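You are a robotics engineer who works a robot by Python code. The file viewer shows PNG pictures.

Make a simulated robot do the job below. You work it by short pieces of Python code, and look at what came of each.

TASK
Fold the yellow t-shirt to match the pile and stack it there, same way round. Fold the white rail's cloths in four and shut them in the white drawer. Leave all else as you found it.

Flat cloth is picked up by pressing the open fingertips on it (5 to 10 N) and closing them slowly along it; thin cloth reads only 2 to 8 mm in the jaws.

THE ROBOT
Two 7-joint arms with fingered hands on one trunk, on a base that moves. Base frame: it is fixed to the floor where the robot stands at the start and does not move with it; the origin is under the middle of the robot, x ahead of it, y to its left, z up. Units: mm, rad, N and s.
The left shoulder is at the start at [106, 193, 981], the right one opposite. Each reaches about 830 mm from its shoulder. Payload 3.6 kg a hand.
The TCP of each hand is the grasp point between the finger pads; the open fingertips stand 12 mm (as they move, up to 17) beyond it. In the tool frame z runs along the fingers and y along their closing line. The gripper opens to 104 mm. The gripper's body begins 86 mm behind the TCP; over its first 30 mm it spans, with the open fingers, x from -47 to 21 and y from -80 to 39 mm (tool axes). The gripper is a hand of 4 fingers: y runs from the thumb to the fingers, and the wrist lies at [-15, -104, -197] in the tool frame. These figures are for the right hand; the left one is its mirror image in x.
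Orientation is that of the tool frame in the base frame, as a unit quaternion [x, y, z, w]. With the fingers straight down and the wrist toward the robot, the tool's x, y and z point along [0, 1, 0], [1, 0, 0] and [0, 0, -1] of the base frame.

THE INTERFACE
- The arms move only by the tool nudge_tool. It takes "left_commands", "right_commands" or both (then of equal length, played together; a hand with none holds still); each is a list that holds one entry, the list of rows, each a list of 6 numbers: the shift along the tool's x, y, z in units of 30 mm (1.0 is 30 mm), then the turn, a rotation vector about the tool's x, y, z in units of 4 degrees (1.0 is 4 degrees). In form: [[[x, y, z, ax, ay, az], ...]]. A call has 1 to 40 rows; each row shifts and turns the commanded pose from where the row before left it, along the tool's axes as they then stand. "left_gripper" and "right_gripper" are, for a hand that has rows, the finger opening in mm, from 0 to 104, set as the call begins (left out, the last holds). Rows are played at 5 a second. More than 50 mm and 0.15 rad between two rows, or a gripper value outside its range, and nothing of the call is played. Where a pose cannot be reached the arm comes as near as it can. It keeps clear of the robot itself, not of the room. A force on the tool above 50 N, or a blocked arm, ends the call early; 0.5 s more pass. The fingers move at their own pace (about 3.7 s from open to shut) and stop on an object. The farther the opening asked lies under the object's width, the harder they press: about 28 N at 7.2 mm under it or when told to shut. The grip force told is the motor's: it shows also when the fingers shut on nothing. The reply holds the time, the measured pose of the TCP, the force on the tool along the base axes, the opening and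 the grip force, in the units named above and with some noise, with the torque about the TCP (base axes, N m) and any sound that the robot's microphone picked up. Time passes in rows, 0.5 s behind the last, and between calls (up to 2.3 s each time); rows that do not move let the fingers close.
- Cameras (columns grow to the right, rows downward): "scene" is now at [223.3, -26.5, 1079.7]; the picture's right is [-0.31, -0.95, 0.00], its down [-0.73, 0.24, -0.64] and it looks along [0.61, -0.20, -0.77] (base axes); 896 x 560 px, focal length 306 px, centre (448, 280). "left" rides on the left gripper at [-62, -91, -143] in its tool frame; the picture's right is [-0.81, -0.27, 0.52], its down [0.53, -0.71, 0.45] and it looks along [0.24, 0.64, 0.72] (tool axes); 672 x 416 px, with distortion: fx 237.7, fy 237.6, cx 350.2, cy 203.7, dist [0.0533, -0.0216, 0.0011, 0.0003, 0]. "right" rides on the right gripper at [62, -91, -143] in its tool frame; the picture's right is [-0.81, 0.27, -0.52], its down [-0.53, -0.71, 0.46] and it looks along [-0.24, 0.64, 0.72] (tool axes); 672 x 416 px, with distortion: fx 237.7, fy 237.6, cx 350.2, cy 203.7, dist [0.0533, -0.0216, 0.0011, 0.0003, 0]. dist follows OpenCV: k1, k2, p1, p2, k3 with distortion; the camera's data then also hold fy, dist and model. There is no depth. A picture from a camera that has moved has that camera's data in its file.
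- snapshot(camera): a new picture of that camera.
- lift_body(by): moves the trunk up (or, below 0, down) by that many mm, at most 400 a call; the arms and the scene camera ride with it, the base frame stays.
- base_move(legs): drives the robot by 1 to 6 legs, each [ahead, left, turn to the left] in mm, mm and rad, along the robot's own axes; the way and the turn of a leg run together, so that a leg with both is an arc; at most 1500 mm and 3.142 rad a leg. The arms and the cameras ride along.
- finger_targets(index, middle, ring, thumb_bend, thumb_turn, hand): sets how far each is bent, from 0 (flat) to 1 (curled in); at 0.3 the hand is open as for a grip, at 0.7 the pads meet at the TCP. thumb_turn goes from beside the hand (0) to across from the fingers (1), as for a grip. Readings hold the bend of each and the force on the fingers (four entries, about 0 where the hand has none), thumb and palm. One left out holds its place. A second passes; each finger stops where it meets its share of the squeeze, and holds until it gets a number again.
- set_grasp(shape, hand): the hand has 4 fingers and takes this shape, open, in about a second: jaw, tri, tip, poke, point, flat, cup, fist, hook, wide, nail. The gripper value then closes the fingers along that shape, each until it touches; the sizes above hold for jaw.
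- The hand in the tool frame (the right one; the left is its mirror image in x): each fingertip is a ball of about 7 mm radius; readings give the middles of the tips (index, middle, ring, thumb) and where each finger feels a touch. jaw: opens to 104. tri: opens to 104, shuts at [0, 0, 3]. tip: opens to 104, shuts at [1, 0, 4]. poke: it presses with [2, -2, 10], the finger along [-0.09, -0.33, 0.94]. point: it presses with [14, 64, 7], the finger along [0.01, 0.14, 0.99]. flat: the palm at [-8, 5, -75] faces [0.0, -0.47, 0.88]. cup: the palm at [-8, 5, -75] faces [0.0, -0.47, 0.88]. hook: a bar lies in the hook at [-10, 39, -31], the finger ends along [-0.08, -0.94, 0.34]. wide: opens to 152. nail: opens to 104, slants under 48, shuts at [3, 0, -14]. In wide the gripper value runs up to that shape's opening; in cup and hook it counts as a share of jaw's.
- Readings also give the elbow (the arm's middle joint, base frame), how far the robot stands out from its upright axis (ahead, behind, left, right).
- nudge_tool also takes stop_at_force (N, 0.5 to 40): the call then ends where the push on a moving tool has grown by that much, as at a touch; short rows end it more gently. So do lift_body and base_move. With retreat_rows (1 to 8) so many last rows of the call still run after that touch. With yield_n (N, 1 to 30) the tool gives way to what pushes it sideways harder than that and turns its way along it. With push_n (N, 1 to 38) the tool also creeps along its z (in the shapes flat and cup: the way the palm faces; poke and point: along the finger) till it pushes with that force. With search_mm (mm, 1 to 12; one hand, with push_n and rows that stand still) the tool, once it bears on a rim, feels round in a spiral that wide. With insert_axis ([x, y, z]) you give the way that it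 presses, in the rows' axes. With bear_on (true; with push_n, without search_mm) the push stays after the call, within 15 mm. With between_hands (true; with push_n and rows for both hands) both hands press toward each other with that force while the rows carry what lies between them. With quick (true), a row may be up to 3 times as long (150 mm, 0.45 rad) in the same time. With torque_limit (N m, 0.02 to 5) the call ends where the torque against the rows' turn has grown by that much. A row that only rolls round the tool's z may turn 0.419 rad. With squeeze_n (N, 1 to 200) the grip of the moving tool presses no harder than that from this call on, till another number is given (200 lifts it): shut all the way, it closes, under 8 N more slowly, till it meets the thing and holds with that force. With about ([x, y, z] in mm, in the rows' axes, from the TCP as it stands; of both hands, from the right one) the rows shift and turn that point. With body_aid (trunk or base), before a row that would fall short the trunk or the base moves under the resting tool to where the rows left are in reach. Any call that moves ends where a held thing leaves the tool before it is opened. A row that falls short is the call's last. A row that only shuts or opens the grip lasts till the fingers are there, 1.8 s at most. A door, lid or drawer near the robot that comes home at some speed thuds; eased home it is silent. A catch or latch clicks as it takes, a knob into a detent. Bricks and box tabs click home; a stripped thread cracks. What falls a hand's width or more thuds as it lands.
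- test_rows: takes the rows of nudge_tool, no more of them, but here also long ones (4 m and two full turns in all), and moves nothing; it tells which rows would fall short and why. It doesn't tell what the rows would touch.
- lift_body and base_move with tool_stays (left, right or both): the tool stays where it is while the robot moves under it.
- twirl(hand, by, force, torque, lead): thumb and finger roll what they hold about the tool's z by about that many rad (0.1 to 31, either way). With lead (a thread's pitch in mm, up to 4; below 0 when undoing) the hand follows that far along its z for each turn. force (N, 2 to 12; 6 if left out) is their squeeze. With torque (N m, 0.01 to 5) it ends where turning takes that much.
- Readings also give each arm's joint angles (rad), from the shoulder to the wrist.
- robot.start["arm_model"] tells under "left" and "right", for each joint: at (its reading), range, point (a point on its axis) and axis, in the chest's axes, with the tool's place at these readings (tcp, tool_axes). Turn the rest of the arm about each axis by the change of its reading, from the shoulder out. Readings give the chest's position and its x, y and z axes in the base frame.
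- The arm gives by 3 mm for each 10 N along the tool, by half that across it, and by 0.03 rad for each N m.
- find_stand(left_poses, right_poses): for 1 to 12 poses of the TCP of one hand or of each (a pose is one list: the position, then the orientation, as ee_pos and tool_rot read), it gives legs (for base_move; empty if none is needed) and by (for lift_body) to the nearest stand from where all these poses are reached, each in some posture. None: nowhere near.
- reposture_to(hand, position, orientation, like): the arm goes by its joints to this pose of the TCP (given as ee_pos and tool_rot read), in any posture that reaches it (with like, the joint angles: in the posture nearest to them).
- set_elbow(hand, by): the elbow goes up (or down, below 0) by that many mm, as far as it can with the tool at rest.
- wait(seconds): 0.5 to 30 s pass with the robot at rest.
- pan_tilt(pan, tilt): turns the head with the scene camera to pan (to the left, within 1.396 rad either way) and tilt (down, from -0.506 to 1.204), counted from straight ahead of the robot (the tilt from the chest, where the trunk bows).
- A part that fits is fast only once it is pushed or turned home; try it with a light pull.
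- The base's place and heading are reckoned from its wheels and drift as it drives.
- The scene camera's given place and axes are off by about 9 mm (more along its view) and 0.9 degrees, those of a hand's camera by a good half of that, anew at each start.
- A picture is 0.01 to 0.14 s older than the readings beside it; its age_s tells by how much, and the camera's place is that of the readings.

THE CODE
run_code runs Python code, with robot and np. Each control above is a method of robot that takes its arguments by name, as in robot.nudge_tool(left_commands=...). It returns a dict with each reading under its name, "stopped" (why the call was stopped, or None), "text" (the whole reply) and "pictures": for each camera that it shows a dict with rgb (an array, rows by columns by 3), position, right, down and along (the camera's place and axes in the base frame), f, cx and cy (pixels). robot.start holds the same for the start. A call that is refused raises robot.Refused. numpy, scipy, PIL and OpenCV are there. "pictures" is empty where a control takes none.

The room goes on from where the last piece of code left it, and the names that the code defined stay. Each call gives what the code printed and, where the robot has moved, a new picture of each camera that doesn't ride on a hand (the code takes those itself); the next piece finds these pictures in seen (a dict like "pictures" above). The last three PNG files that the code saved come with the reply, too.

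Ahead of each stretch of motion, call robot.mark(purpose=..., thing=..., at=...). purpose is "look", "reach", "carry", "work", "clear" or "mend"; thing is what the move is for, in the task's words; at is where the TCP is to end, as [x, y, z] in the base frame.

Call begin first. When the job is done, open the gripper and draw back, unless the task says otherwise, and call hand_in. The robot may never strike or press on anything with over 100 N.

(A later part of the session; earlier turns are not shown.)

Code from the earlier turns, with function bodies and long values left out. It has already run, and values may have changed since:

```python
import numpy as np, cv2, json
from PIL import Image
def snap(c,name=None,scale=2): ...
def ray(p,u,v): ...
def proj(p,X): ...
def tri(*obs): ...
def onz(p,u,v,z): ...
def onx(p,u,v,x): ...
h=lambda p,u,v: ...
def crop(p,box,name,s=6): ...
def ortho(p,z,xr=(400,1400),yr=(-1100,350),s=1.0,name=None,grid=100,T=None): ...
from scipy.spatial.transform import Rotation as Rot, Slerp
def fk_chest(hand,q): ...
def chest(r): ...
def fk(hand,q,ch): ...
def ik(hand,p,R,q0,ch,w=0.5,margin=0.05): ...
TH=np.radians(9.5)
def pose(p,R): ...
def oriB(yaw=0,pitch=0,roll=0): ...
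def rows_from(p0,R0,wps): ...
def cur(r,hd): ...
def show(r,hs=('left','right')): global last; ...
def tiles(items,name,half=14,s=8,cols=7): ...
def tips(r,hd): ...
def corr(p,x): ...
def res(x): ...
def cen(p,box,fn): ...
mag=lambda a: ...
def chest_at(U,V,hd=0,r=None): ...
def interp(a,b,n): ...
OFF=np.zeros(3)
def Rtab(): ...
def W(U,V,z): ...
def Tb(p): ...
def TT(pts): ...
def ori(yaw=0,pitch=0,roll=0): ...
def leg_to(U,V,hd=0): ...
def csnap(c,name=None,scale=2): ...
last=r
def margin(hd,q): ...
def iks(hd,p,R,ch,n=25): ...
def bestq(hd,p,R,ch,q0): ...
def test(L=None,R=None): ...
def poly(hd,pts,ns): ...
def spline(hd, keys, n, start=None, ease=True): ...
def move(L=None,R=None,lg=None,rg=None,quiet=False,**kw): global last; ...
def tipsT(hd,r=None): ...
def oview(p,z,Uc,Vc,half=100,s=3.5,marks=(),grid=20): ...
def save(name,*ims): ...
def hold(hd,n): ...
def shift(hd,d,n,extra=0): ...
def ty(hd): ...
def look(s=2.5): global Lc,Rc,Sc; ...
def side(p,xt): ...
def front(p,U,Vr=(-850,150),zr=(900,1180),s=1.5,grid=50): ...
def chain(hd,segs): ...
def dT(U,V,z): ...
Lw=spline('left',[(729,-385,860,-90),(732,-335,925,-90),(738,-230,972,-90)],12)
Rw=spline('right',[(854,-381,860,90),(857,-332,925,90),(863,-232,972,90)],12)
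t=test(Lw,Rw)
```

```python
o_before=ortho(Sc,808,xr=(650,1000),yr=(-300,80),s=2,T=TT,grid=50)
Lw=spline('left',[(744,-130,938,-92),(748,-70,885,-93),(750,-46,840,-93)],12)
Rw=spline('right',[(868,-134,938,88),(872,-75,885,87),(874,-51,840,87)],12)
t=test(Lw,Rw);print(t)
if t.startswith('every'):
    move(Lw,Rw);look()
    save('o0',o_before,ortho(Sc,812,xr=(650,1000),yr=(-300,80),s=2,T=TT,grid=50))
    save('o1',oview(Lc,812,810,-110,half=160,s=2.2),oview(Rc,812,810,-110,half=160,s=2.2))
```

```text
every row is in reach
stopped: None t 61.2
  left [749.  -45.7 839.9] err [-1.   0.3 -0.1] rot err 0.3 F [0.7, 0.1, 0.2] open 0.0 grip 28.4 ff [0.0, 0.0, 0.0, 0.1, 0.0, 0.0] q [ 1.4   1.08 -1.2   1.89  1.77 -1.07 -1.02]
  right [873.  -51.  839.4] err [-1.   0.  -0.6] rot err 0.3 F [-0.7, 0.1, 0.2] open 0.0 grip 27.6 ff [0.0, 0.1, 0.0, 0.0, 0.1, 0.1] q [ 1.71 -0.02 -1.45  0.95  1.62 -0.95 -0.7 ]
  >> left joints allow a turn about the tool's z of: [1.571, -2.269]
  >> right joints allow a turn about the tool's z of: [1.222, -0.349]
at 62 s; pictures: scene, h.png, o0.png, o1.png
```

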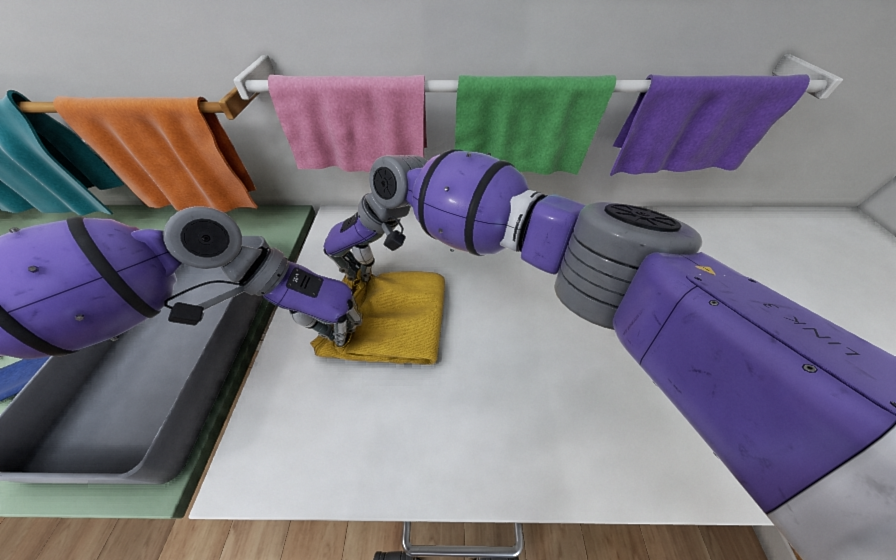

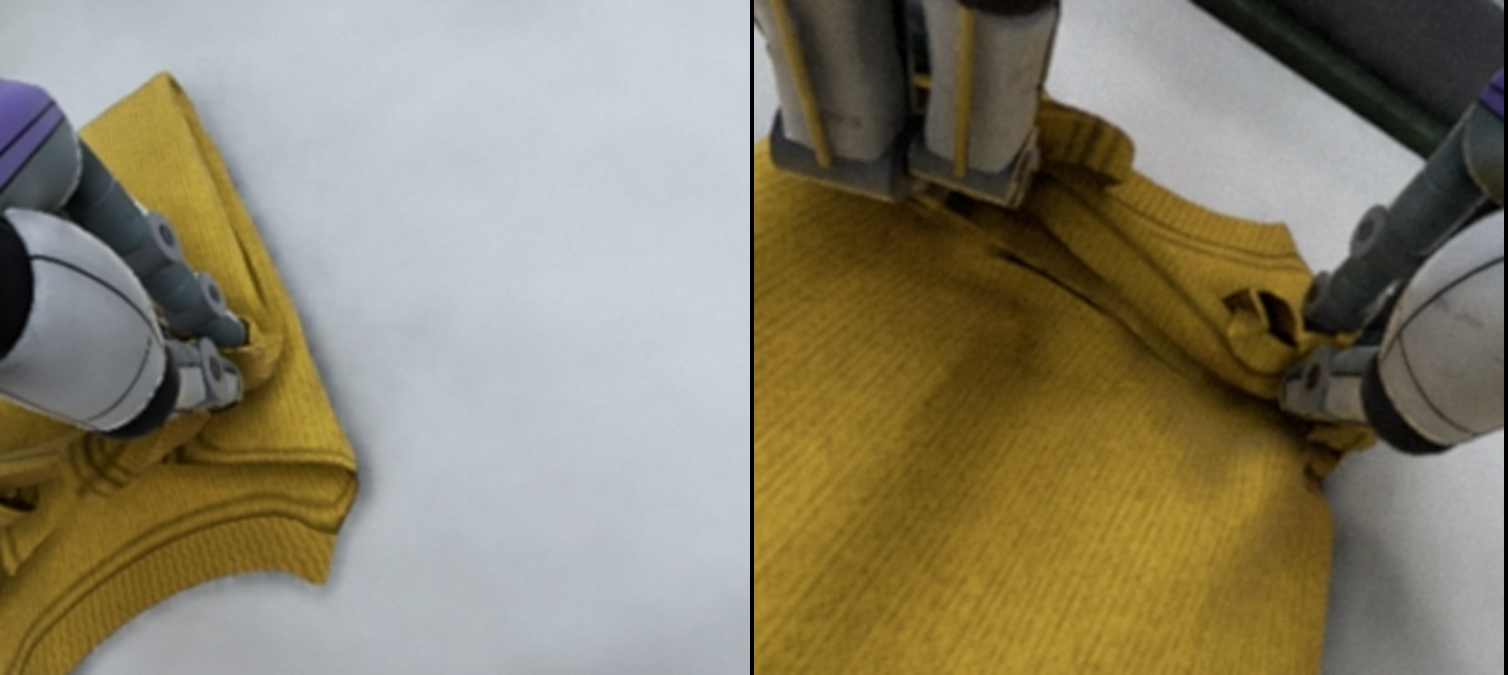

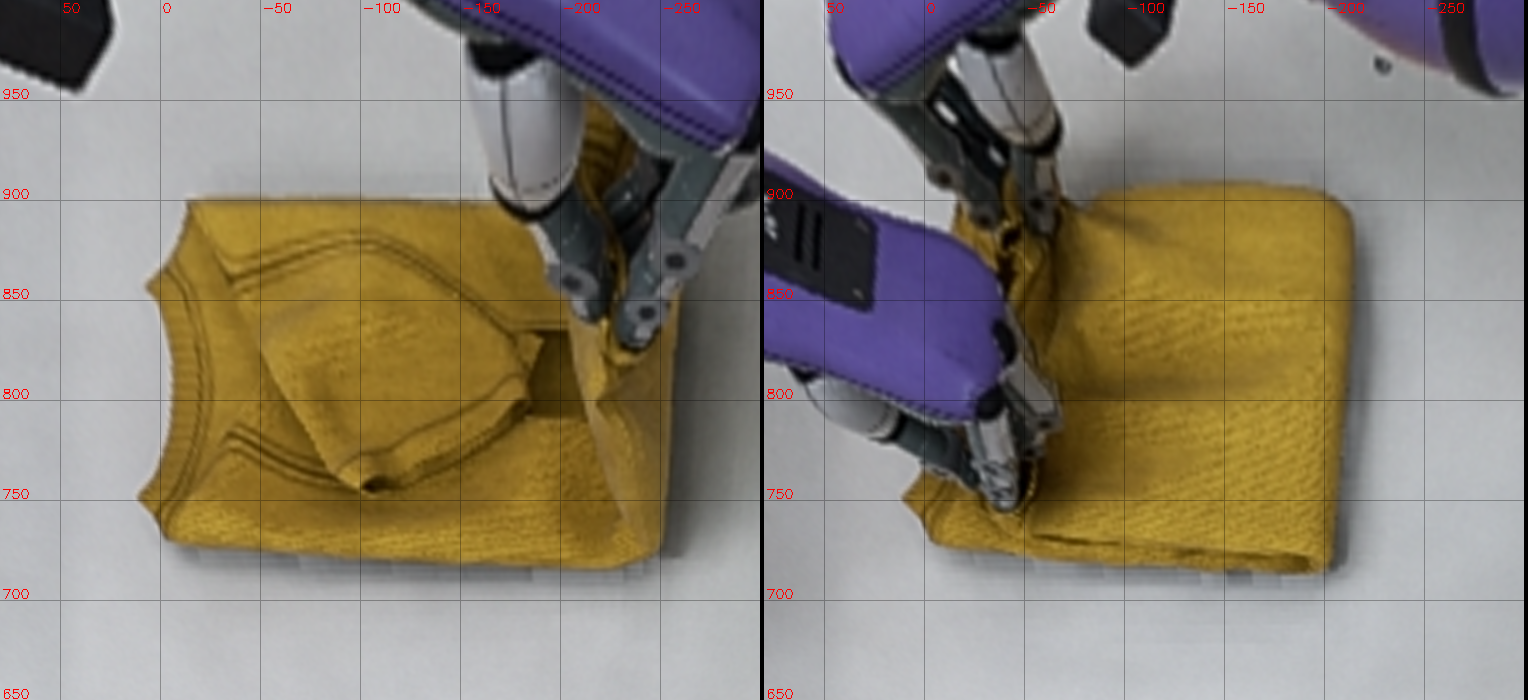

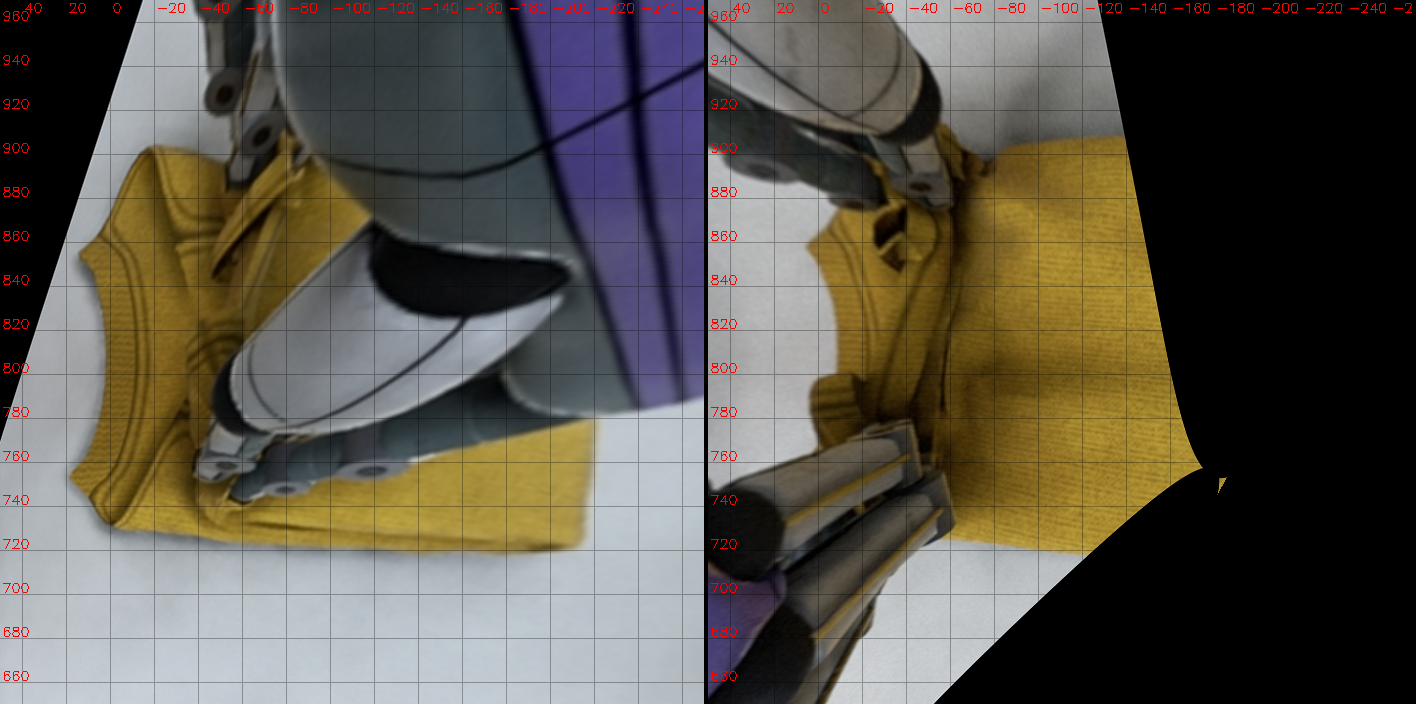

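```python
def relL(): return chain('left',[([(751,-28,838,-93)],4),([(753,2,839,-93),(754,22,862,-90),(740,50,900,-80)],8)])
def relR(): return chain('right',[([(874,-36,838,87)],4),([(875,-6,839,85),(873,8,862,78),(865,0,900,65)],8)])
print('release:',test(relL(),relR()))
print(Tb(list(last['robot x, y, heading'][:2])+[0]))
ortho(Sc,837,xr=(720,1040),yr=(-780,-450),s=2,T=TT,grid=50)
# right-hand transfer: own IK for margins
ch=chest(last)
path=[(808,-228,900,-94),(808,-228,815,-94),(808,-200,950,-94),(808,-120,1060,-94),(850,-350,1085,-40,10),(975,-565,1075,15,25),(900,-585,1010,15,30),(800,-612,862,15,30)]
q=np.array([1.7,0.6,-1.0,1.5,0.2,-1.6,2.4])
for k in path:
    q,ep,er=bestq('right',W(*k[:3]),ori(*k[3:]),ch,q);print(k,q.round(2),round(ep,1),round(er,3),'elbow',Tb(fk('right',q,ch)[2][3]),margin('right',q).min().round(2))
Rw=chain('right',[([(865,-20,900,65)],2),([(830,-230,900,-10),(808,-228,850,-94)],12),([(808,-228,815,-94)],1),([(808,-200,950,-94),(808,-120,1060,-94)],8),([(850,-350,1085,-40,10),(975,-565,1075,15,25)],10),([(900,-585,1010,15,30),(800,-612,862,15,30)],6)])
Lw=chain('left',[([(740,50,900,-80),(720,120,980,-40)],5)]);Lw+=[Lw[-1]]*(len(Rw)-len(Lw))
print(test(Lw,Rw))
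```

```text
release: every row is in reach
[ 334.1 -219.7    0. ]
(808, -228, 900, -94) [ 2.02  0.03 -1.78  1.39  1.49 -2.    2.99] 0.9 0.007 elbow [ 716.3 -392.4 1158.5] 0.01
(808, -228, 815, -94) [ 1.96 -0.05 -2.    1.28  1.5  -1.77  2.99] 0.0 0.0 elbow [ 711.8 -370.5 1133.3] 0.01
(808, -200, 950, -94) [ 2.34 -0.13 -2.05  1.33  1.88 -1.8   2.95] 0.0 0.0 elbow [ 701.2 -346.6 1250.2] 0.06
(808, -120, 1060, -94) [ 2.51 -0.39 -2.01  0.91  2.05 -2.    2.75] 1.0 0.007 elbow [ 659.2 -268.6 1287.5] 0.01
(850, -350, 1085, -40, 10) [ 2.55  0.54 -1.84  2.02  1.24 -1.8   2.06] 0.0 0.0 elbow [ 655.3 -548.7 1302.1] 0.21
(975, -565, 1075, 15, 25) [ 1.49  1.14 -0.7   1.61  1.27 -0.85  0.09] 0.0 0.0 elbow [ 540.2 -687.3 1115.7] 0.9
(900, -585, 1010, 15, 30) [ 0.88  1.49 -0.49  1.89  1.22 -0.35  0.28] 0.0 0.0 elbow [ 441.9 -721.4 1149.5] 0.62
(800, -612, 862, 15, 30) [ 0.59  1.66 -0.89  1.92  1.66  0.37 -0.23] 0.0 0.0 elbow [ 420.8 -724.2 1183.6] 0.6
right hand would fall short: row 23, 38 (row 23: the arm would meet the robot's body; short by 7.0 mm and 0.0 rad; another posture of the arm reaches the last pose; with body_aid the robot looks for a place from which the rows are in reach)
at 65 s; pictures: scene
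```

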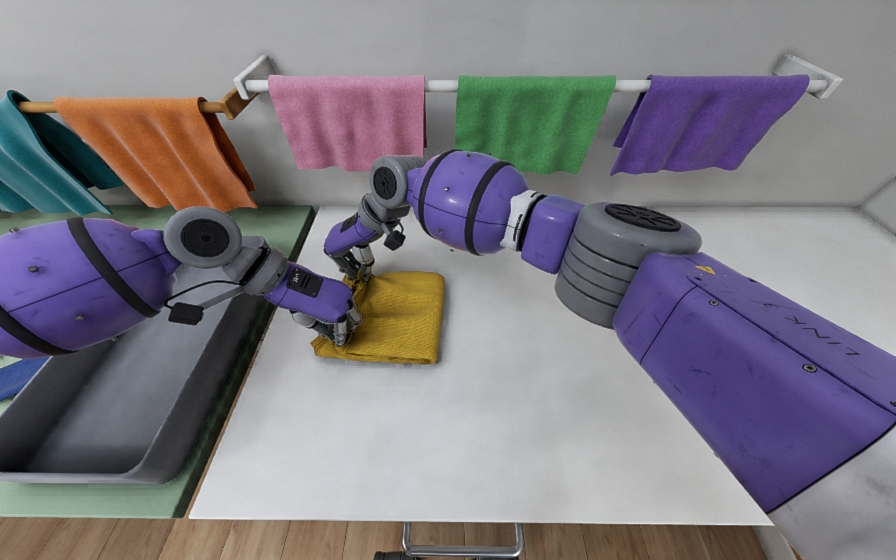

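```python
robot.mark(purpose="clear", thing="yellow t-shirt, hem", at=W(740,50,900).tolist())
Lw=relL();Rw=relR()
Lw+=spline('left',[(735,40,930,-80),(745,-10,945,-88)],8,start=Lw[-1])
Rw+=spline('right',[(835,-120,950,55),(770,-300,980,40)],8,start=Rw[-1])
Lw+=spline('left',[(780,-130,915,-92),(806,-190,870,-94)],9,start=Lw[-1])
Rw+=spline('right',[(700,-520,1000,25,10),(660,-660,1010,10,20)],9,start=Rw[-1])
# join into one smooth path after the brush
Lw=chain('left',[([(751,-28,838,-93)],4),([(753,2,839,-93),(754,20,862,-92),(752,15,905,-92),(765,-60,925,-92),(790,-150,900,-93),(806,-190,868,-94)],26)])
Rw=chain('right',[([(874,-36,838,87)],4),([(875,-6,839,85),(873,6,862,80),(868,-15,905,72),(835,-160,955,55),(760,-380,990,35),(660,-660,1010,10,20)],26)])
Lw=chain('left',[([(751,-28,838,-93)],4),([(753,2,839,-93),(754,20,862,-92),(752,15,900,-92)],7),([(765,-60,922,-92),(790,-150,900,-93),(806,-190,868,-94)],20)])
Rw=chain('right',[([(874,-36,838,87)],4),([(875,-6,839,85),(873,6,862,80),(868,-10,900,74)],7),([(835,-160,955,55),(760,-380,990,35),(660,-660,1010,10,20)],20)])
t=test(Lw,Rw);print(t, max(np.linalg.norm(Rw[i+1][0]-Rw[i][0]) for i in range(len(Rw)-1)))
if t.startswith('every'):
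    move(Lw,Rw,lg=38,rg=38);look()
    save('o0',ortho(Sc,815,xr=(650,1000),yr=(-300,80),s=2,T=TT,grid=50),oview(Lc,815,810,-130,half=160,s=2.2,marks=tipsT('left')))
```

```text
every row is in reach 44.99114039875733
stopped: None t 71.9
  left [ 806.1 -190.8  867.8] err [ 0.1 -0.8 -0.2] rot err 0.3 F [-0.2, 0.4, 0.1] open 39.1 grip 0.1 ff [0.0, 0.0, 0.1, 0.0, 0.0, 0.0] q [ 1.58  0.64 -1.28  1.69  1.62 -1.11 -0.74]
  right [ 659.4 -659.8 1010.5] err [-0.6  0.2  0.5] rot err 0.4 F [-0.3, -0.4, -0.2] open 40.0 grip 0.0 ff [0.1, 0.0, 0.1, 0.0, 0.0, 0.1] q [ 2.14  2.32 -1.67  2.27  1.83 -0.63 -0.39]
  >> left joints allow a turn about the tool's z of: [2.443, -2.094]
  >> right joints allow a turn about the tool's z of: [0.175, -3.316]
at 72 s; pictures: scene, h.png, o0.png
```

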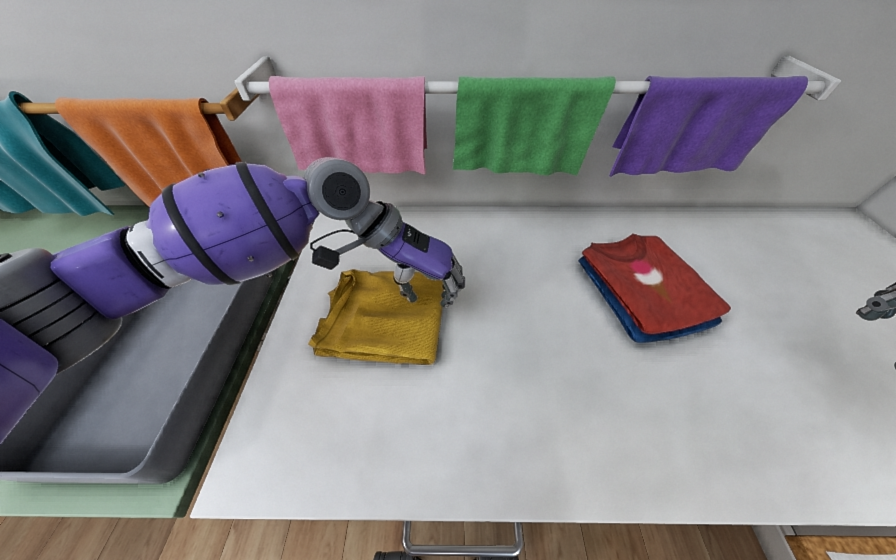

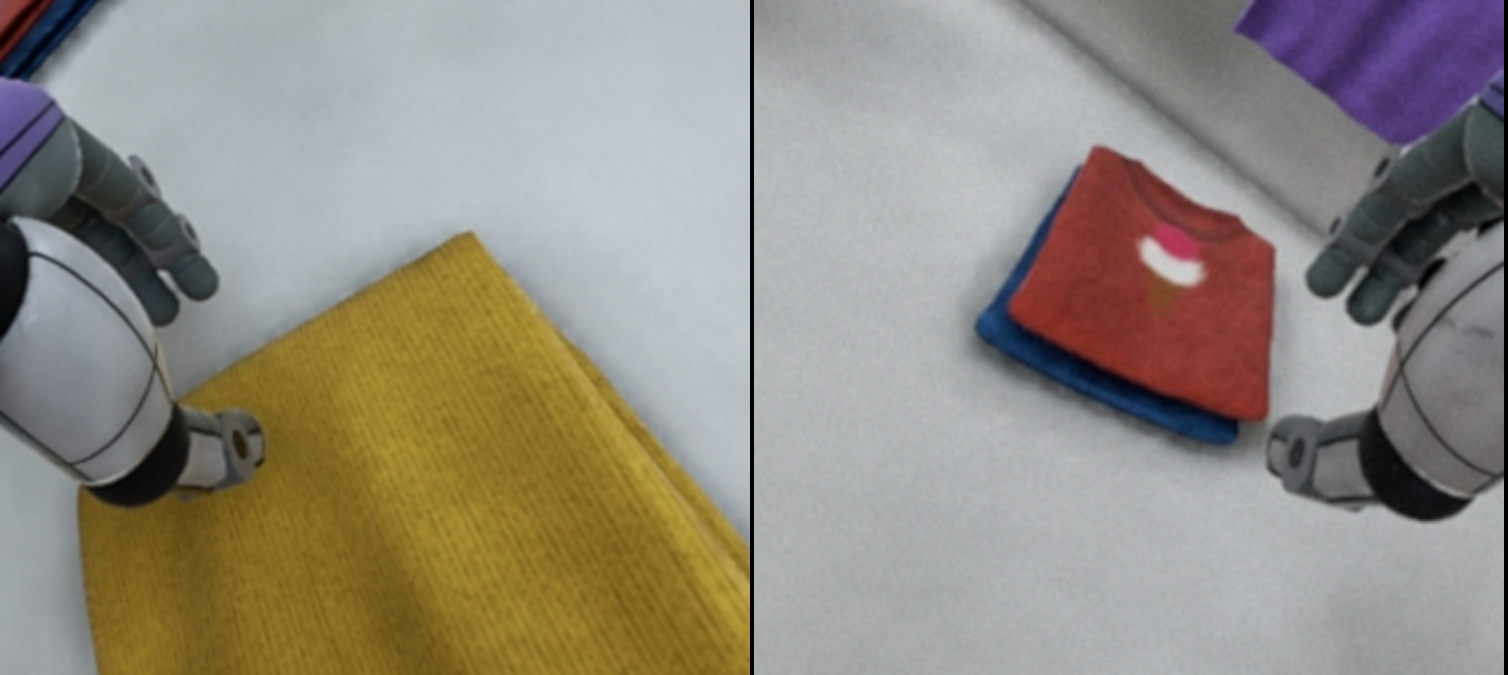

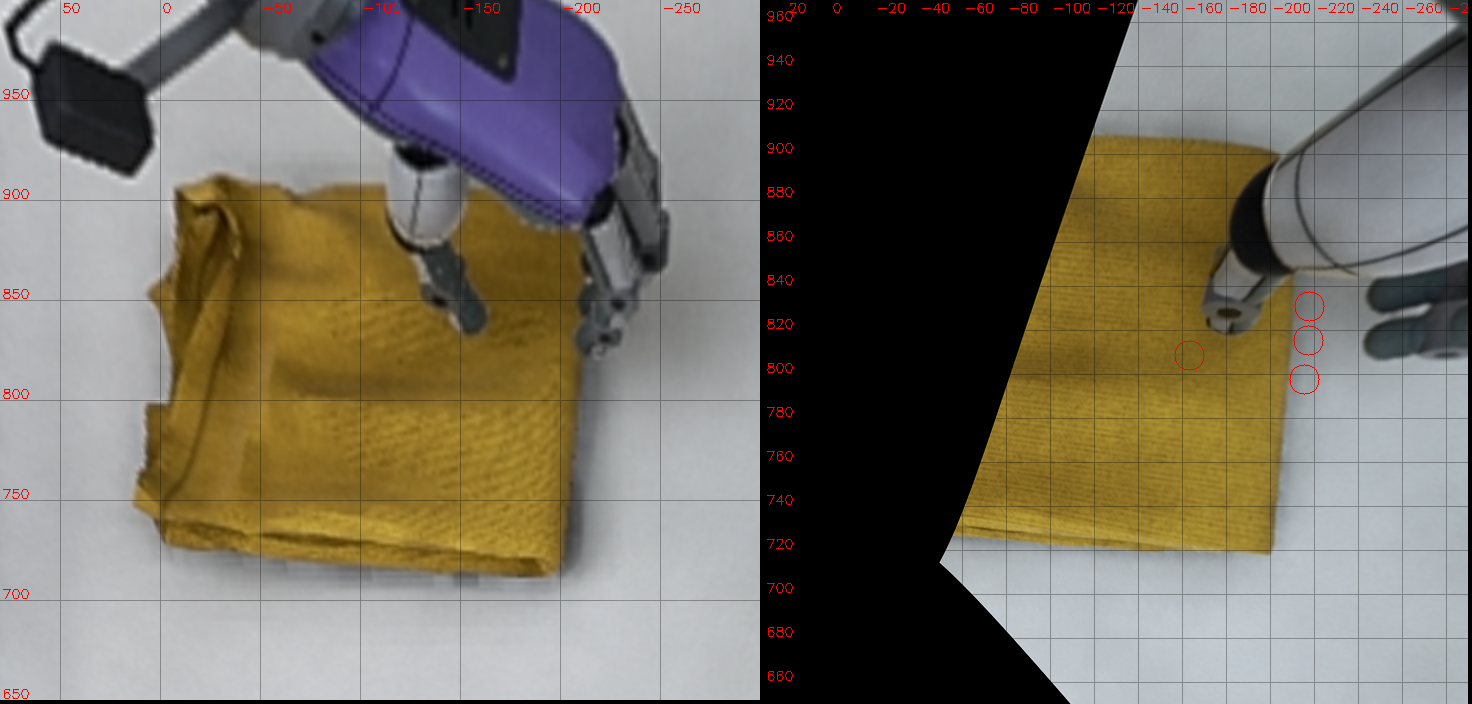

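```python
def basepose():
    bx,by,_=last['robot x, y, heading'];Cm=np.array(last['chest axes'])
    return np.array([bx,by,0.]),np.arctan2(-Cm[1][0],Cm[1][1])
def emu(w,U,V,hd=0,dz=0):
    b,h=basepose();Rc_=Rot.from_euler('z',h).as_matrix();Rn=Rot.from_euler('z',TH-OFF[2]+np.radians(hd)).as_matrix()
    M=Rc_@Rn.T
    return [(M@(p-W(U,V,0))+b-np.array([0,0,dz]),M@R) for p,R in w]
def K(*k): return (W(*k[:3]),ori(*k[3:]))
save('o0',ortho(Sc,837,xr=(720,1040),yr=(-780,-450),s=2,T=TT,grid=50),ortho(Rc,837,xr=(720,1040),yr=(-780,-450),s=2,T=TT,grid=50))
for bU,bV,bh in [(334,-410,0),(334,-410,-12),(334,-380,-15)]:
    a=spline('left',[(804,-180,815,-94)],1);a+=spline('left',[(804,-185,950,-94),(810,-230,1085,-60,15)],8,start=a[-1])
    b=[K(850,-450,1085,-30,20),K(900,-530,1085,0,25),K(940,-555,1085,15,25),K(975,-560,1085,15,25),K(975,-560,1055,15,25),K(930,-575,1030,15,28),K(870,-590,980,15,30),K(820,-605,920,15,30),K(795,-615,865,15,30),K(740,-630,880,15,30)]
    print(bU,bV,bh,test(a+emu(b,bU,bV,bh)))
```

```text
334 -410 0 left hand would fall short: row 19 (row 19: joint 2, 6 at its end (1 is at the shoulder); short by 28.0 mm and 0.0 rad; no clear posture reaches the last pose from here; it does with the base -71.0 mm ahead and -71.0 to the left; it does with the tool turned by [-0.07, -0.227, -0.087] rad about the base axes; with body_aid the robot looks for a place from which the rows are in reach)
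334 -410 -12 every row is in reach
334 -380 -15 left hand would fall short: row 19 (row 19: joint 2, 6 at its end (1 is at the shoulder); short by 11.0 mm and 0.0 rad; the last pose is in reach with the trunk moved by 50.0 mm; with body_aid the robot looks for a place from which the rows are in reach)
at 72 s; pictures: scene, o0.png
```

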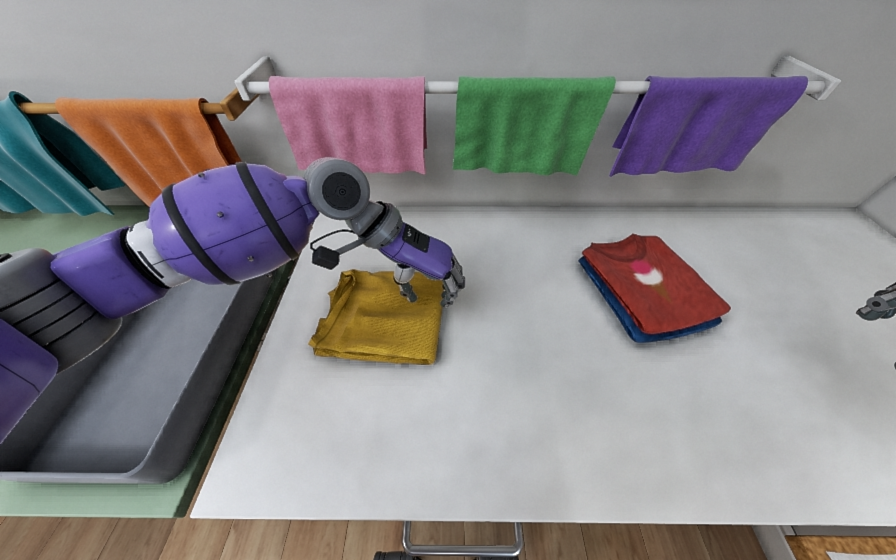

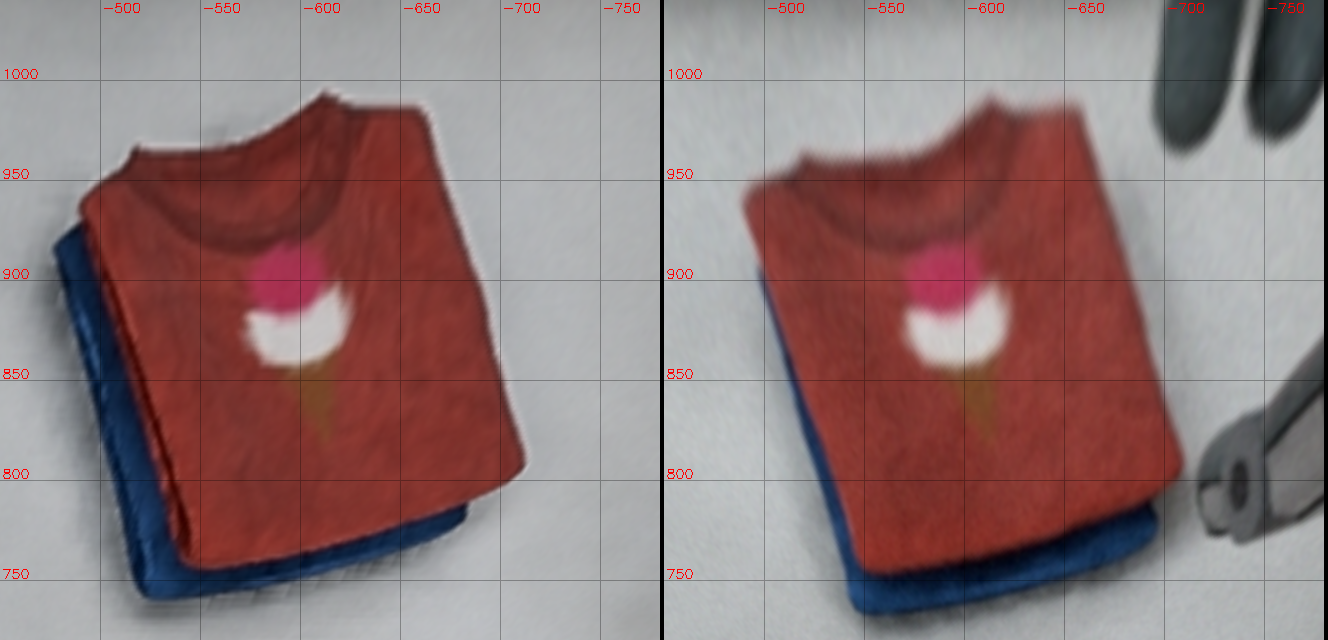

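```python
robot.mark(purpose="reach", thing="folded yellow t-shirt, at its fold", at=W(804,-178,815).tolist())
Lw=spline('left',[(804,-192,824,-94)],4);Lw+=[Lw[-1]]*6
move(spline('left',[(804,-192,826,-94)],4))
move(hold('left',7),push_n=7)
if last['stopped'] is None:
    move(shift('left',-ty('left')*17,6,4),lg=0,push_n=7)
    look();print(tipsT('left'))
    save('o0',ortho(Sc,815,xr=(650,1000),yr=(-300,80),s=2,T=TT,grid=50))
```

```text
stopped: None t 73.0
  left [ 803.3 -191.4  825.4] err [-0.7  0.6 -0.6] rot err 0.5 F [-0.1, 0.1, 0.1] open 39.1 grip 0.1 ff [0.0, 0.0, 0.0, 0.0, 0.1, 0.0] q [ 1.51  0.62 -1.3   1.63  1.59 -1.06 -0.81]
  >> left joints allow a turn about the tool's z of: [2.443, -3.316]
stopped: None t 74.7
  left [ 804.2 -191.6  818.1] err [ 0.9 -0.2 -7.3] rot err 0.3 F [-0.8, 0.7, 7.4] open 36.6 grip 0.0 ff [0.1, 0.0, 0.0, 0.0, 0.0, 0.0] q [ 1.5   0.61 -1.3   1.62  1.58 -1.05 -0.82]
  >> left joints allow a turn about the tool's z of: [2.443, -2.269]
stopped: None t 77.1
  left [ 805.7 -175.1  818.8] err [ 0.3 -0.5  0.6] rot err 0.2 F [-0.6, 0.3, 7.2] open 0.0 grip 28.0 ff [0.1, 0.0, 0.1, 0.0, 0.0, 0.1] q [ 1.49  0.65 -1.28  1.62  1.6  -1.06 -0.86]
  >> left joints allow a turn about the tool's z of: [2.443, -2.269]
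[[ 799.5 -180.2  814.1]
 [ 818.5 -178.   814.2]
 [ 833.  -177.6  818. ]
 [ 806.2 -165.1  814.8]]
at 78 s; pictures: scene, h.png, o0.png
```

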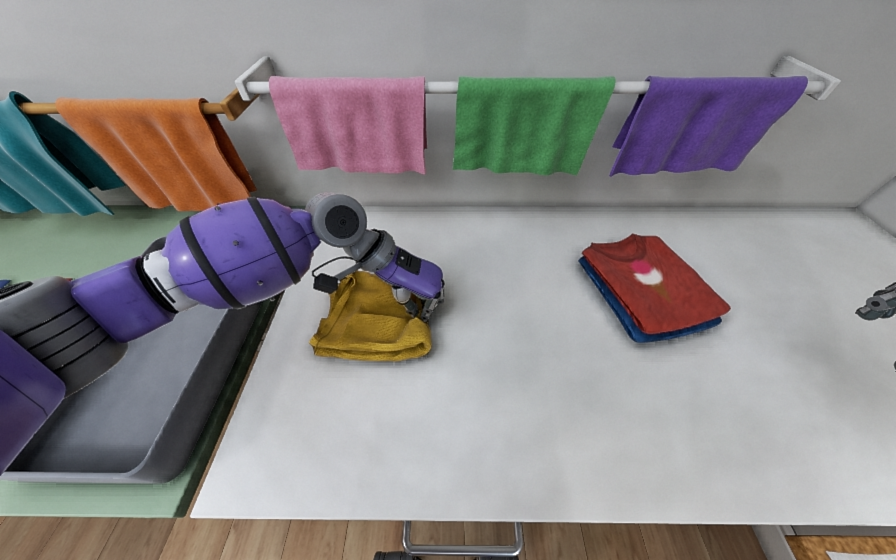

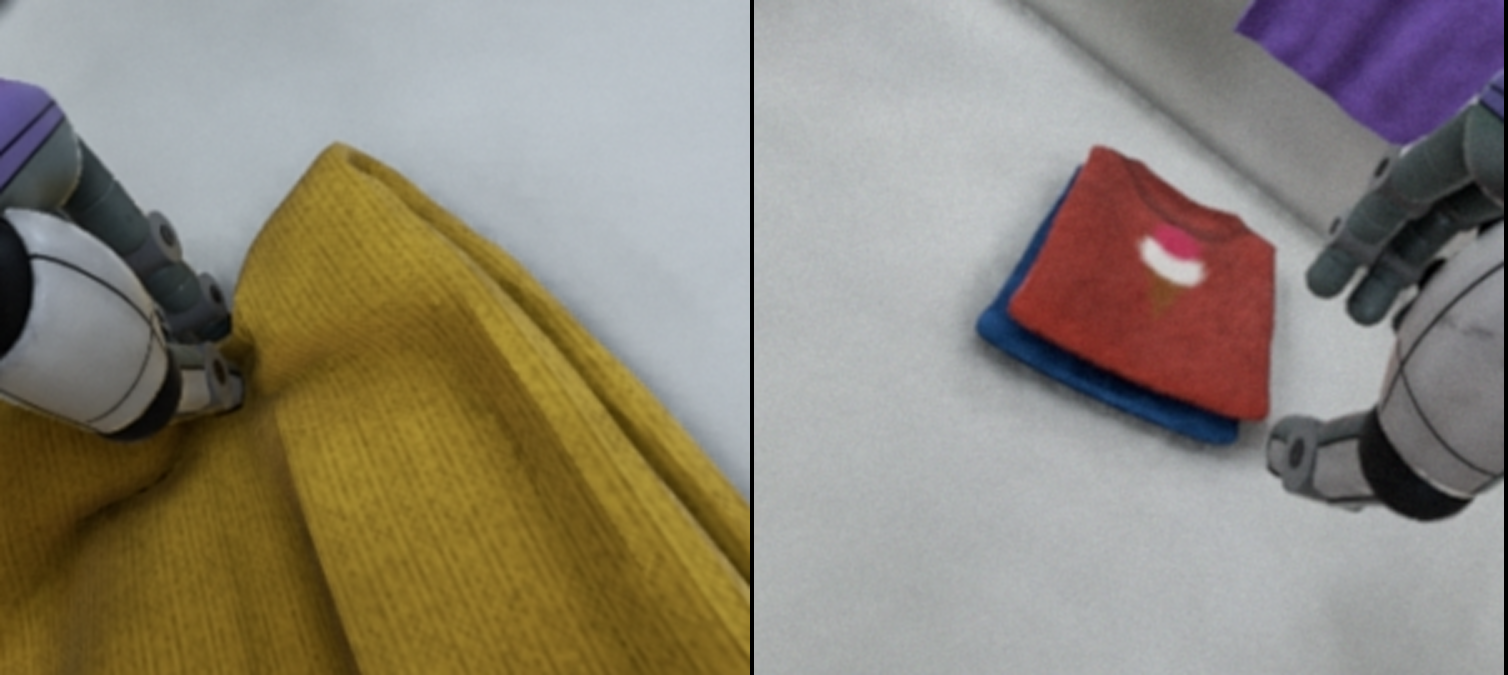

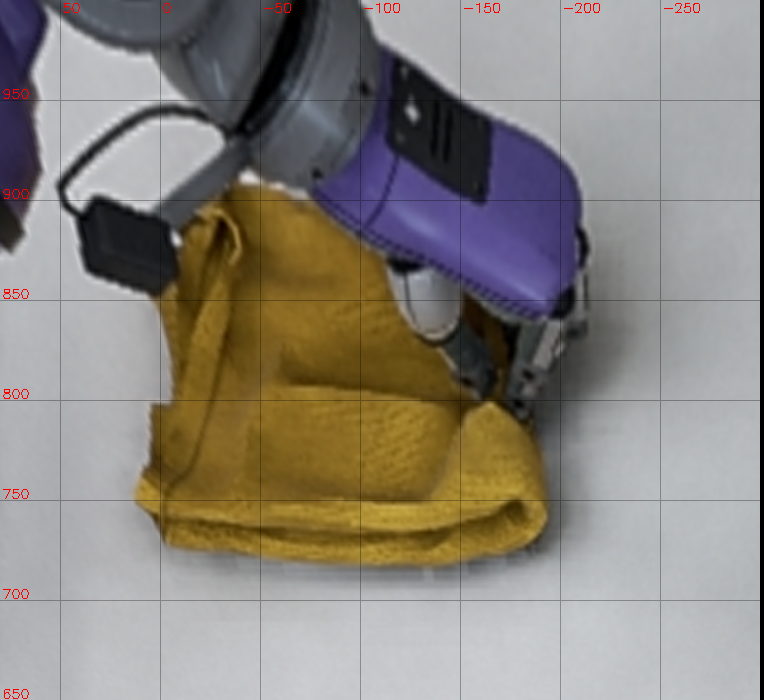

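```python
robot.mark(purpose="carry", thing="folded yellow t-shirt to the pile", at=W(800,-620,865).tolist())
Lw=spline('left',[(805,-170,880,-94),(805,-150,965,-94,5)],10)
move(Lw);look()
Image.fromarray(np.hstack([Lc['rgb'],Rc['rgb']])).save('lr.png')
crop(Sc,(280,170,520,400),'c1',4)
```

```text
stopped: None t 80.1
  left [ 804.2 -149.   961.4] err [-0.8  1.  -3.6] rot err 0.5 F [-0.2, 0.2, -0.7] open 0.0 grip 28.2 ff [0.0, 0.0, 0.1, 0.0, 0.0, 0.0] q [ 1.65  0.78 -1.12  1.77  1.83 -1.24 -0.77]
  >> left joints allow a turn about the tool's z of: [2.443, -3.316]
at 81 s; pictures: scene, h.png, lr.png, c1.png
```

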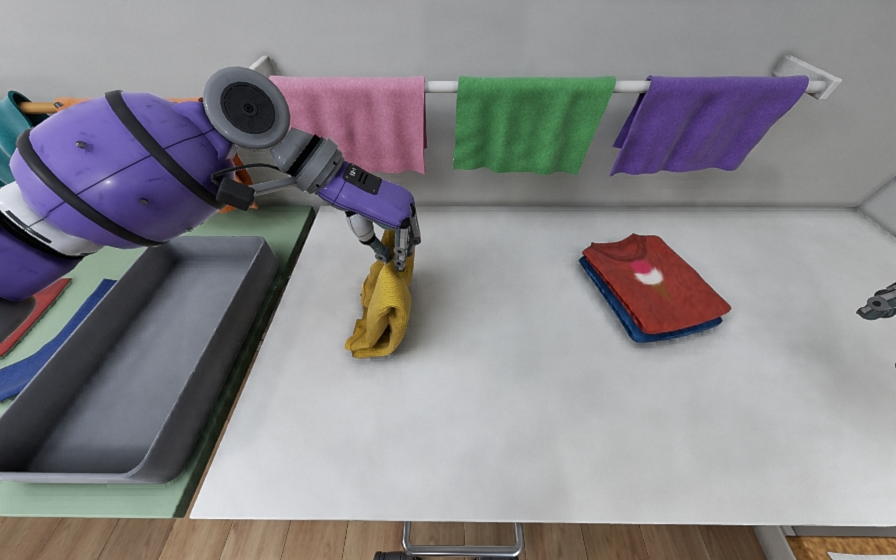

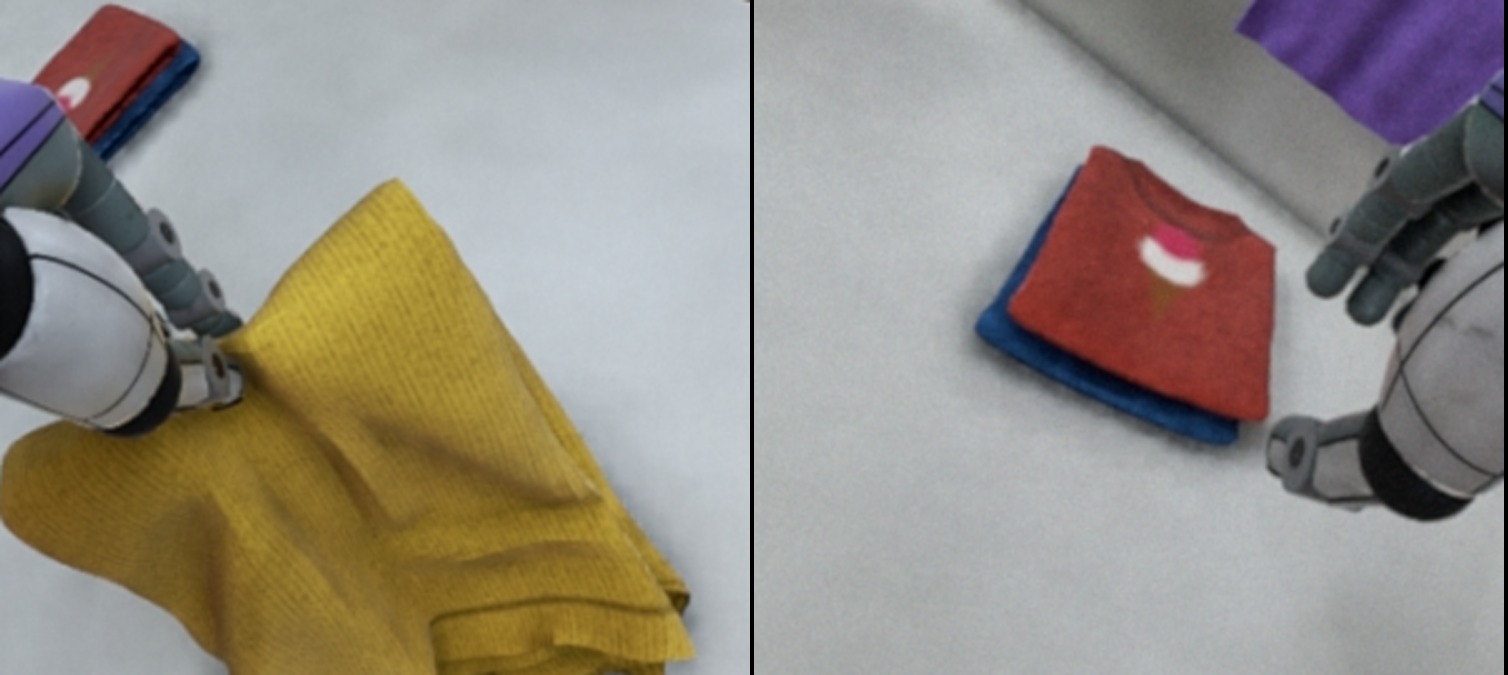

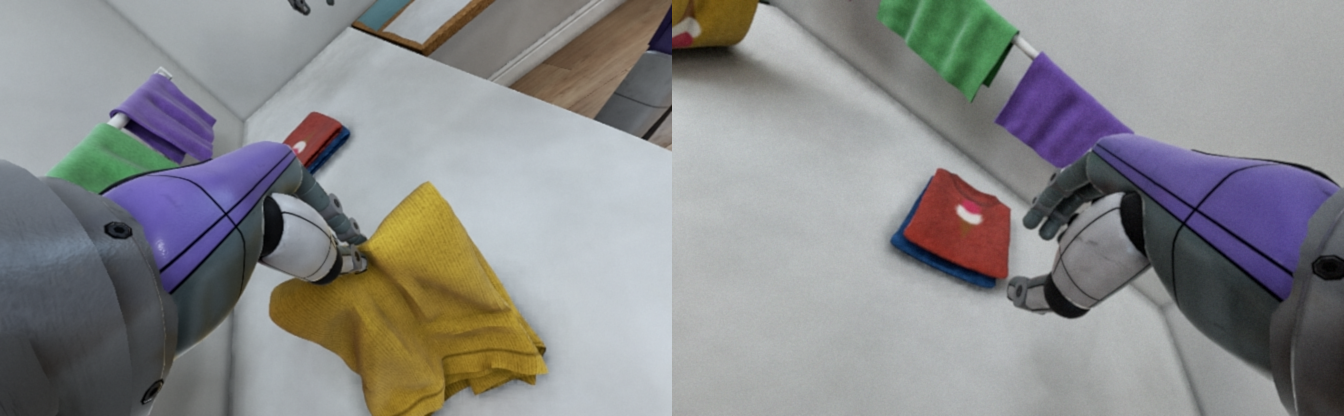

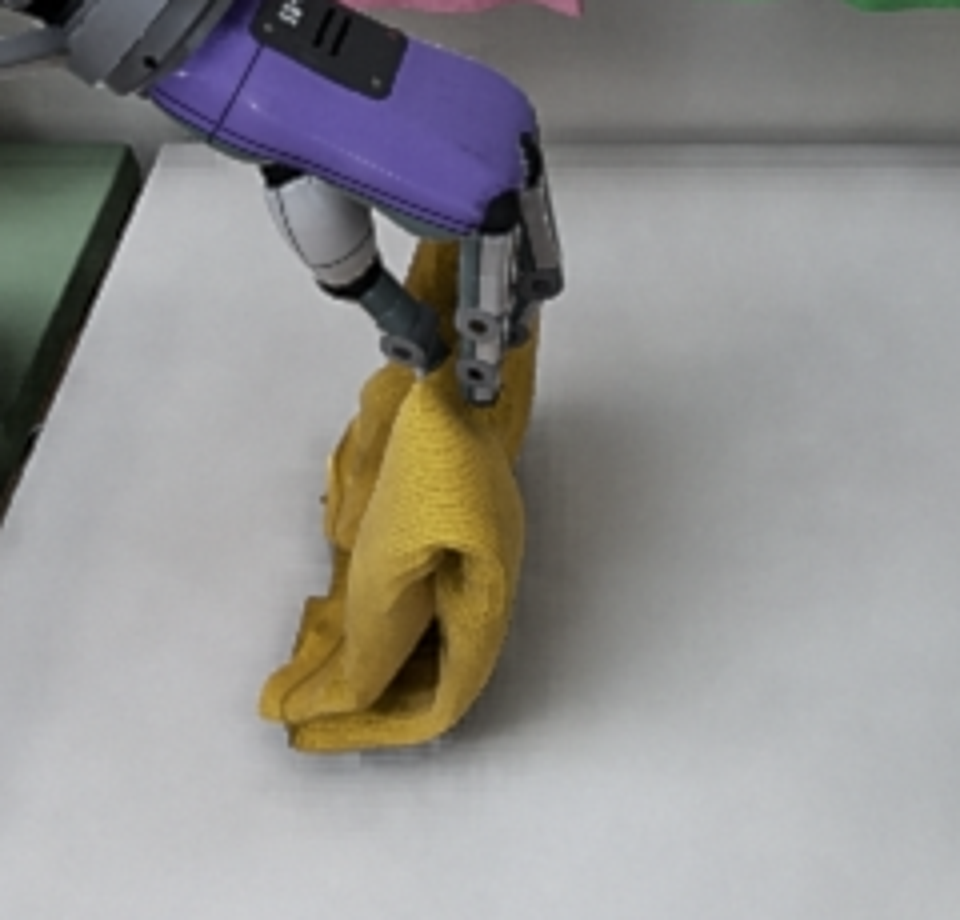

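```python
Lw=spline('left',[(805,-140,1035,-94,10),(806,-170,1085,-75,15),(810,-230,1092,-30,20)],16)
t=test(Lw);print(t)
if t.startswith('every'):
    move(Lw)
    if last['stopped'] is None:
        lg=leg_to(330,-385,-15);print(lg)
        r=robot.base_move(legs=[lg]);show(r)
    look()
    Image.fromarray(np.hstack([Lc['rgb'],Rc['rgb']])).save('lr.png')
    ortho(Sc,799,xr=(450,1150),yr=(-900,130),s=1.3,name='o0',T=TT,grid=50)
    print(Tb(basepose()[0]),np.degrees(basepose()[1]-TH))
```

```text
every row is in reach
stopped: None t 84.4
  left [ 809.9 -230.3 1092.2] err [-0.1 -0.3  0.2] rot err 0.1 F [-0.2, 0.2, -0.8] open 0.0 grip 27.8 ff [0.0, 0.0, 0.0, 0.0, 0.1, 0.0] q [ 1.91  0.65 -1.17  2.31  0.82 -1.39  1.07]
  >> left joints allow a turn about the tool's z of: [4.014, -1.745]
[17.737566947414997, -164.80559922541056, -0.2594156376328058]
stopped: None t 87.0
left T [ 786.9 -517.3 1091.8] F [-0.3, 0.1, -0.6] open 0.0 grip 27.8 ff [0.0, 0.0, 0.1, 0.1, 0.1, 0.0] elbow [ 746.1 -121.8 1151. ] q [1.911, 0.651, -1.173, 2.307, 0.82, -1.393, 1.07]
right T [ 531.5 -893.6 1009.8] F [-0.3, 0.0, -0.1] open 40.0 grip 0.0 ff [0.0, 0.0, 0.1, 0.0, 0.1, 0.1] elbow [  99.1 -777.  1156. ] q [2.143, 2.323, -1.669, 2.271, 1.824, -0.627, -0.387]
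   trunk travel left (down, up): [-409.0, 127.0]
   robot x, y, heading: [388.2, -324.1, -0.096]
   stands out: [510.0, 260.0, 430.0, 560.0]
   chest position: [441.2, -329.0, 1185.5]
   chest axes: [[0.883, -0.0856, -0.4616], [0.0965, 0.9953, 0.0001], [0.4594, -0.0447, 0.8871]]
   head pan, tilt: [0.0, 0.902]
[ 329.4 -383.7    0. ] -15.03784256696244
at 87 s; pictures: scene, h.png, lr.png, o0.png
```

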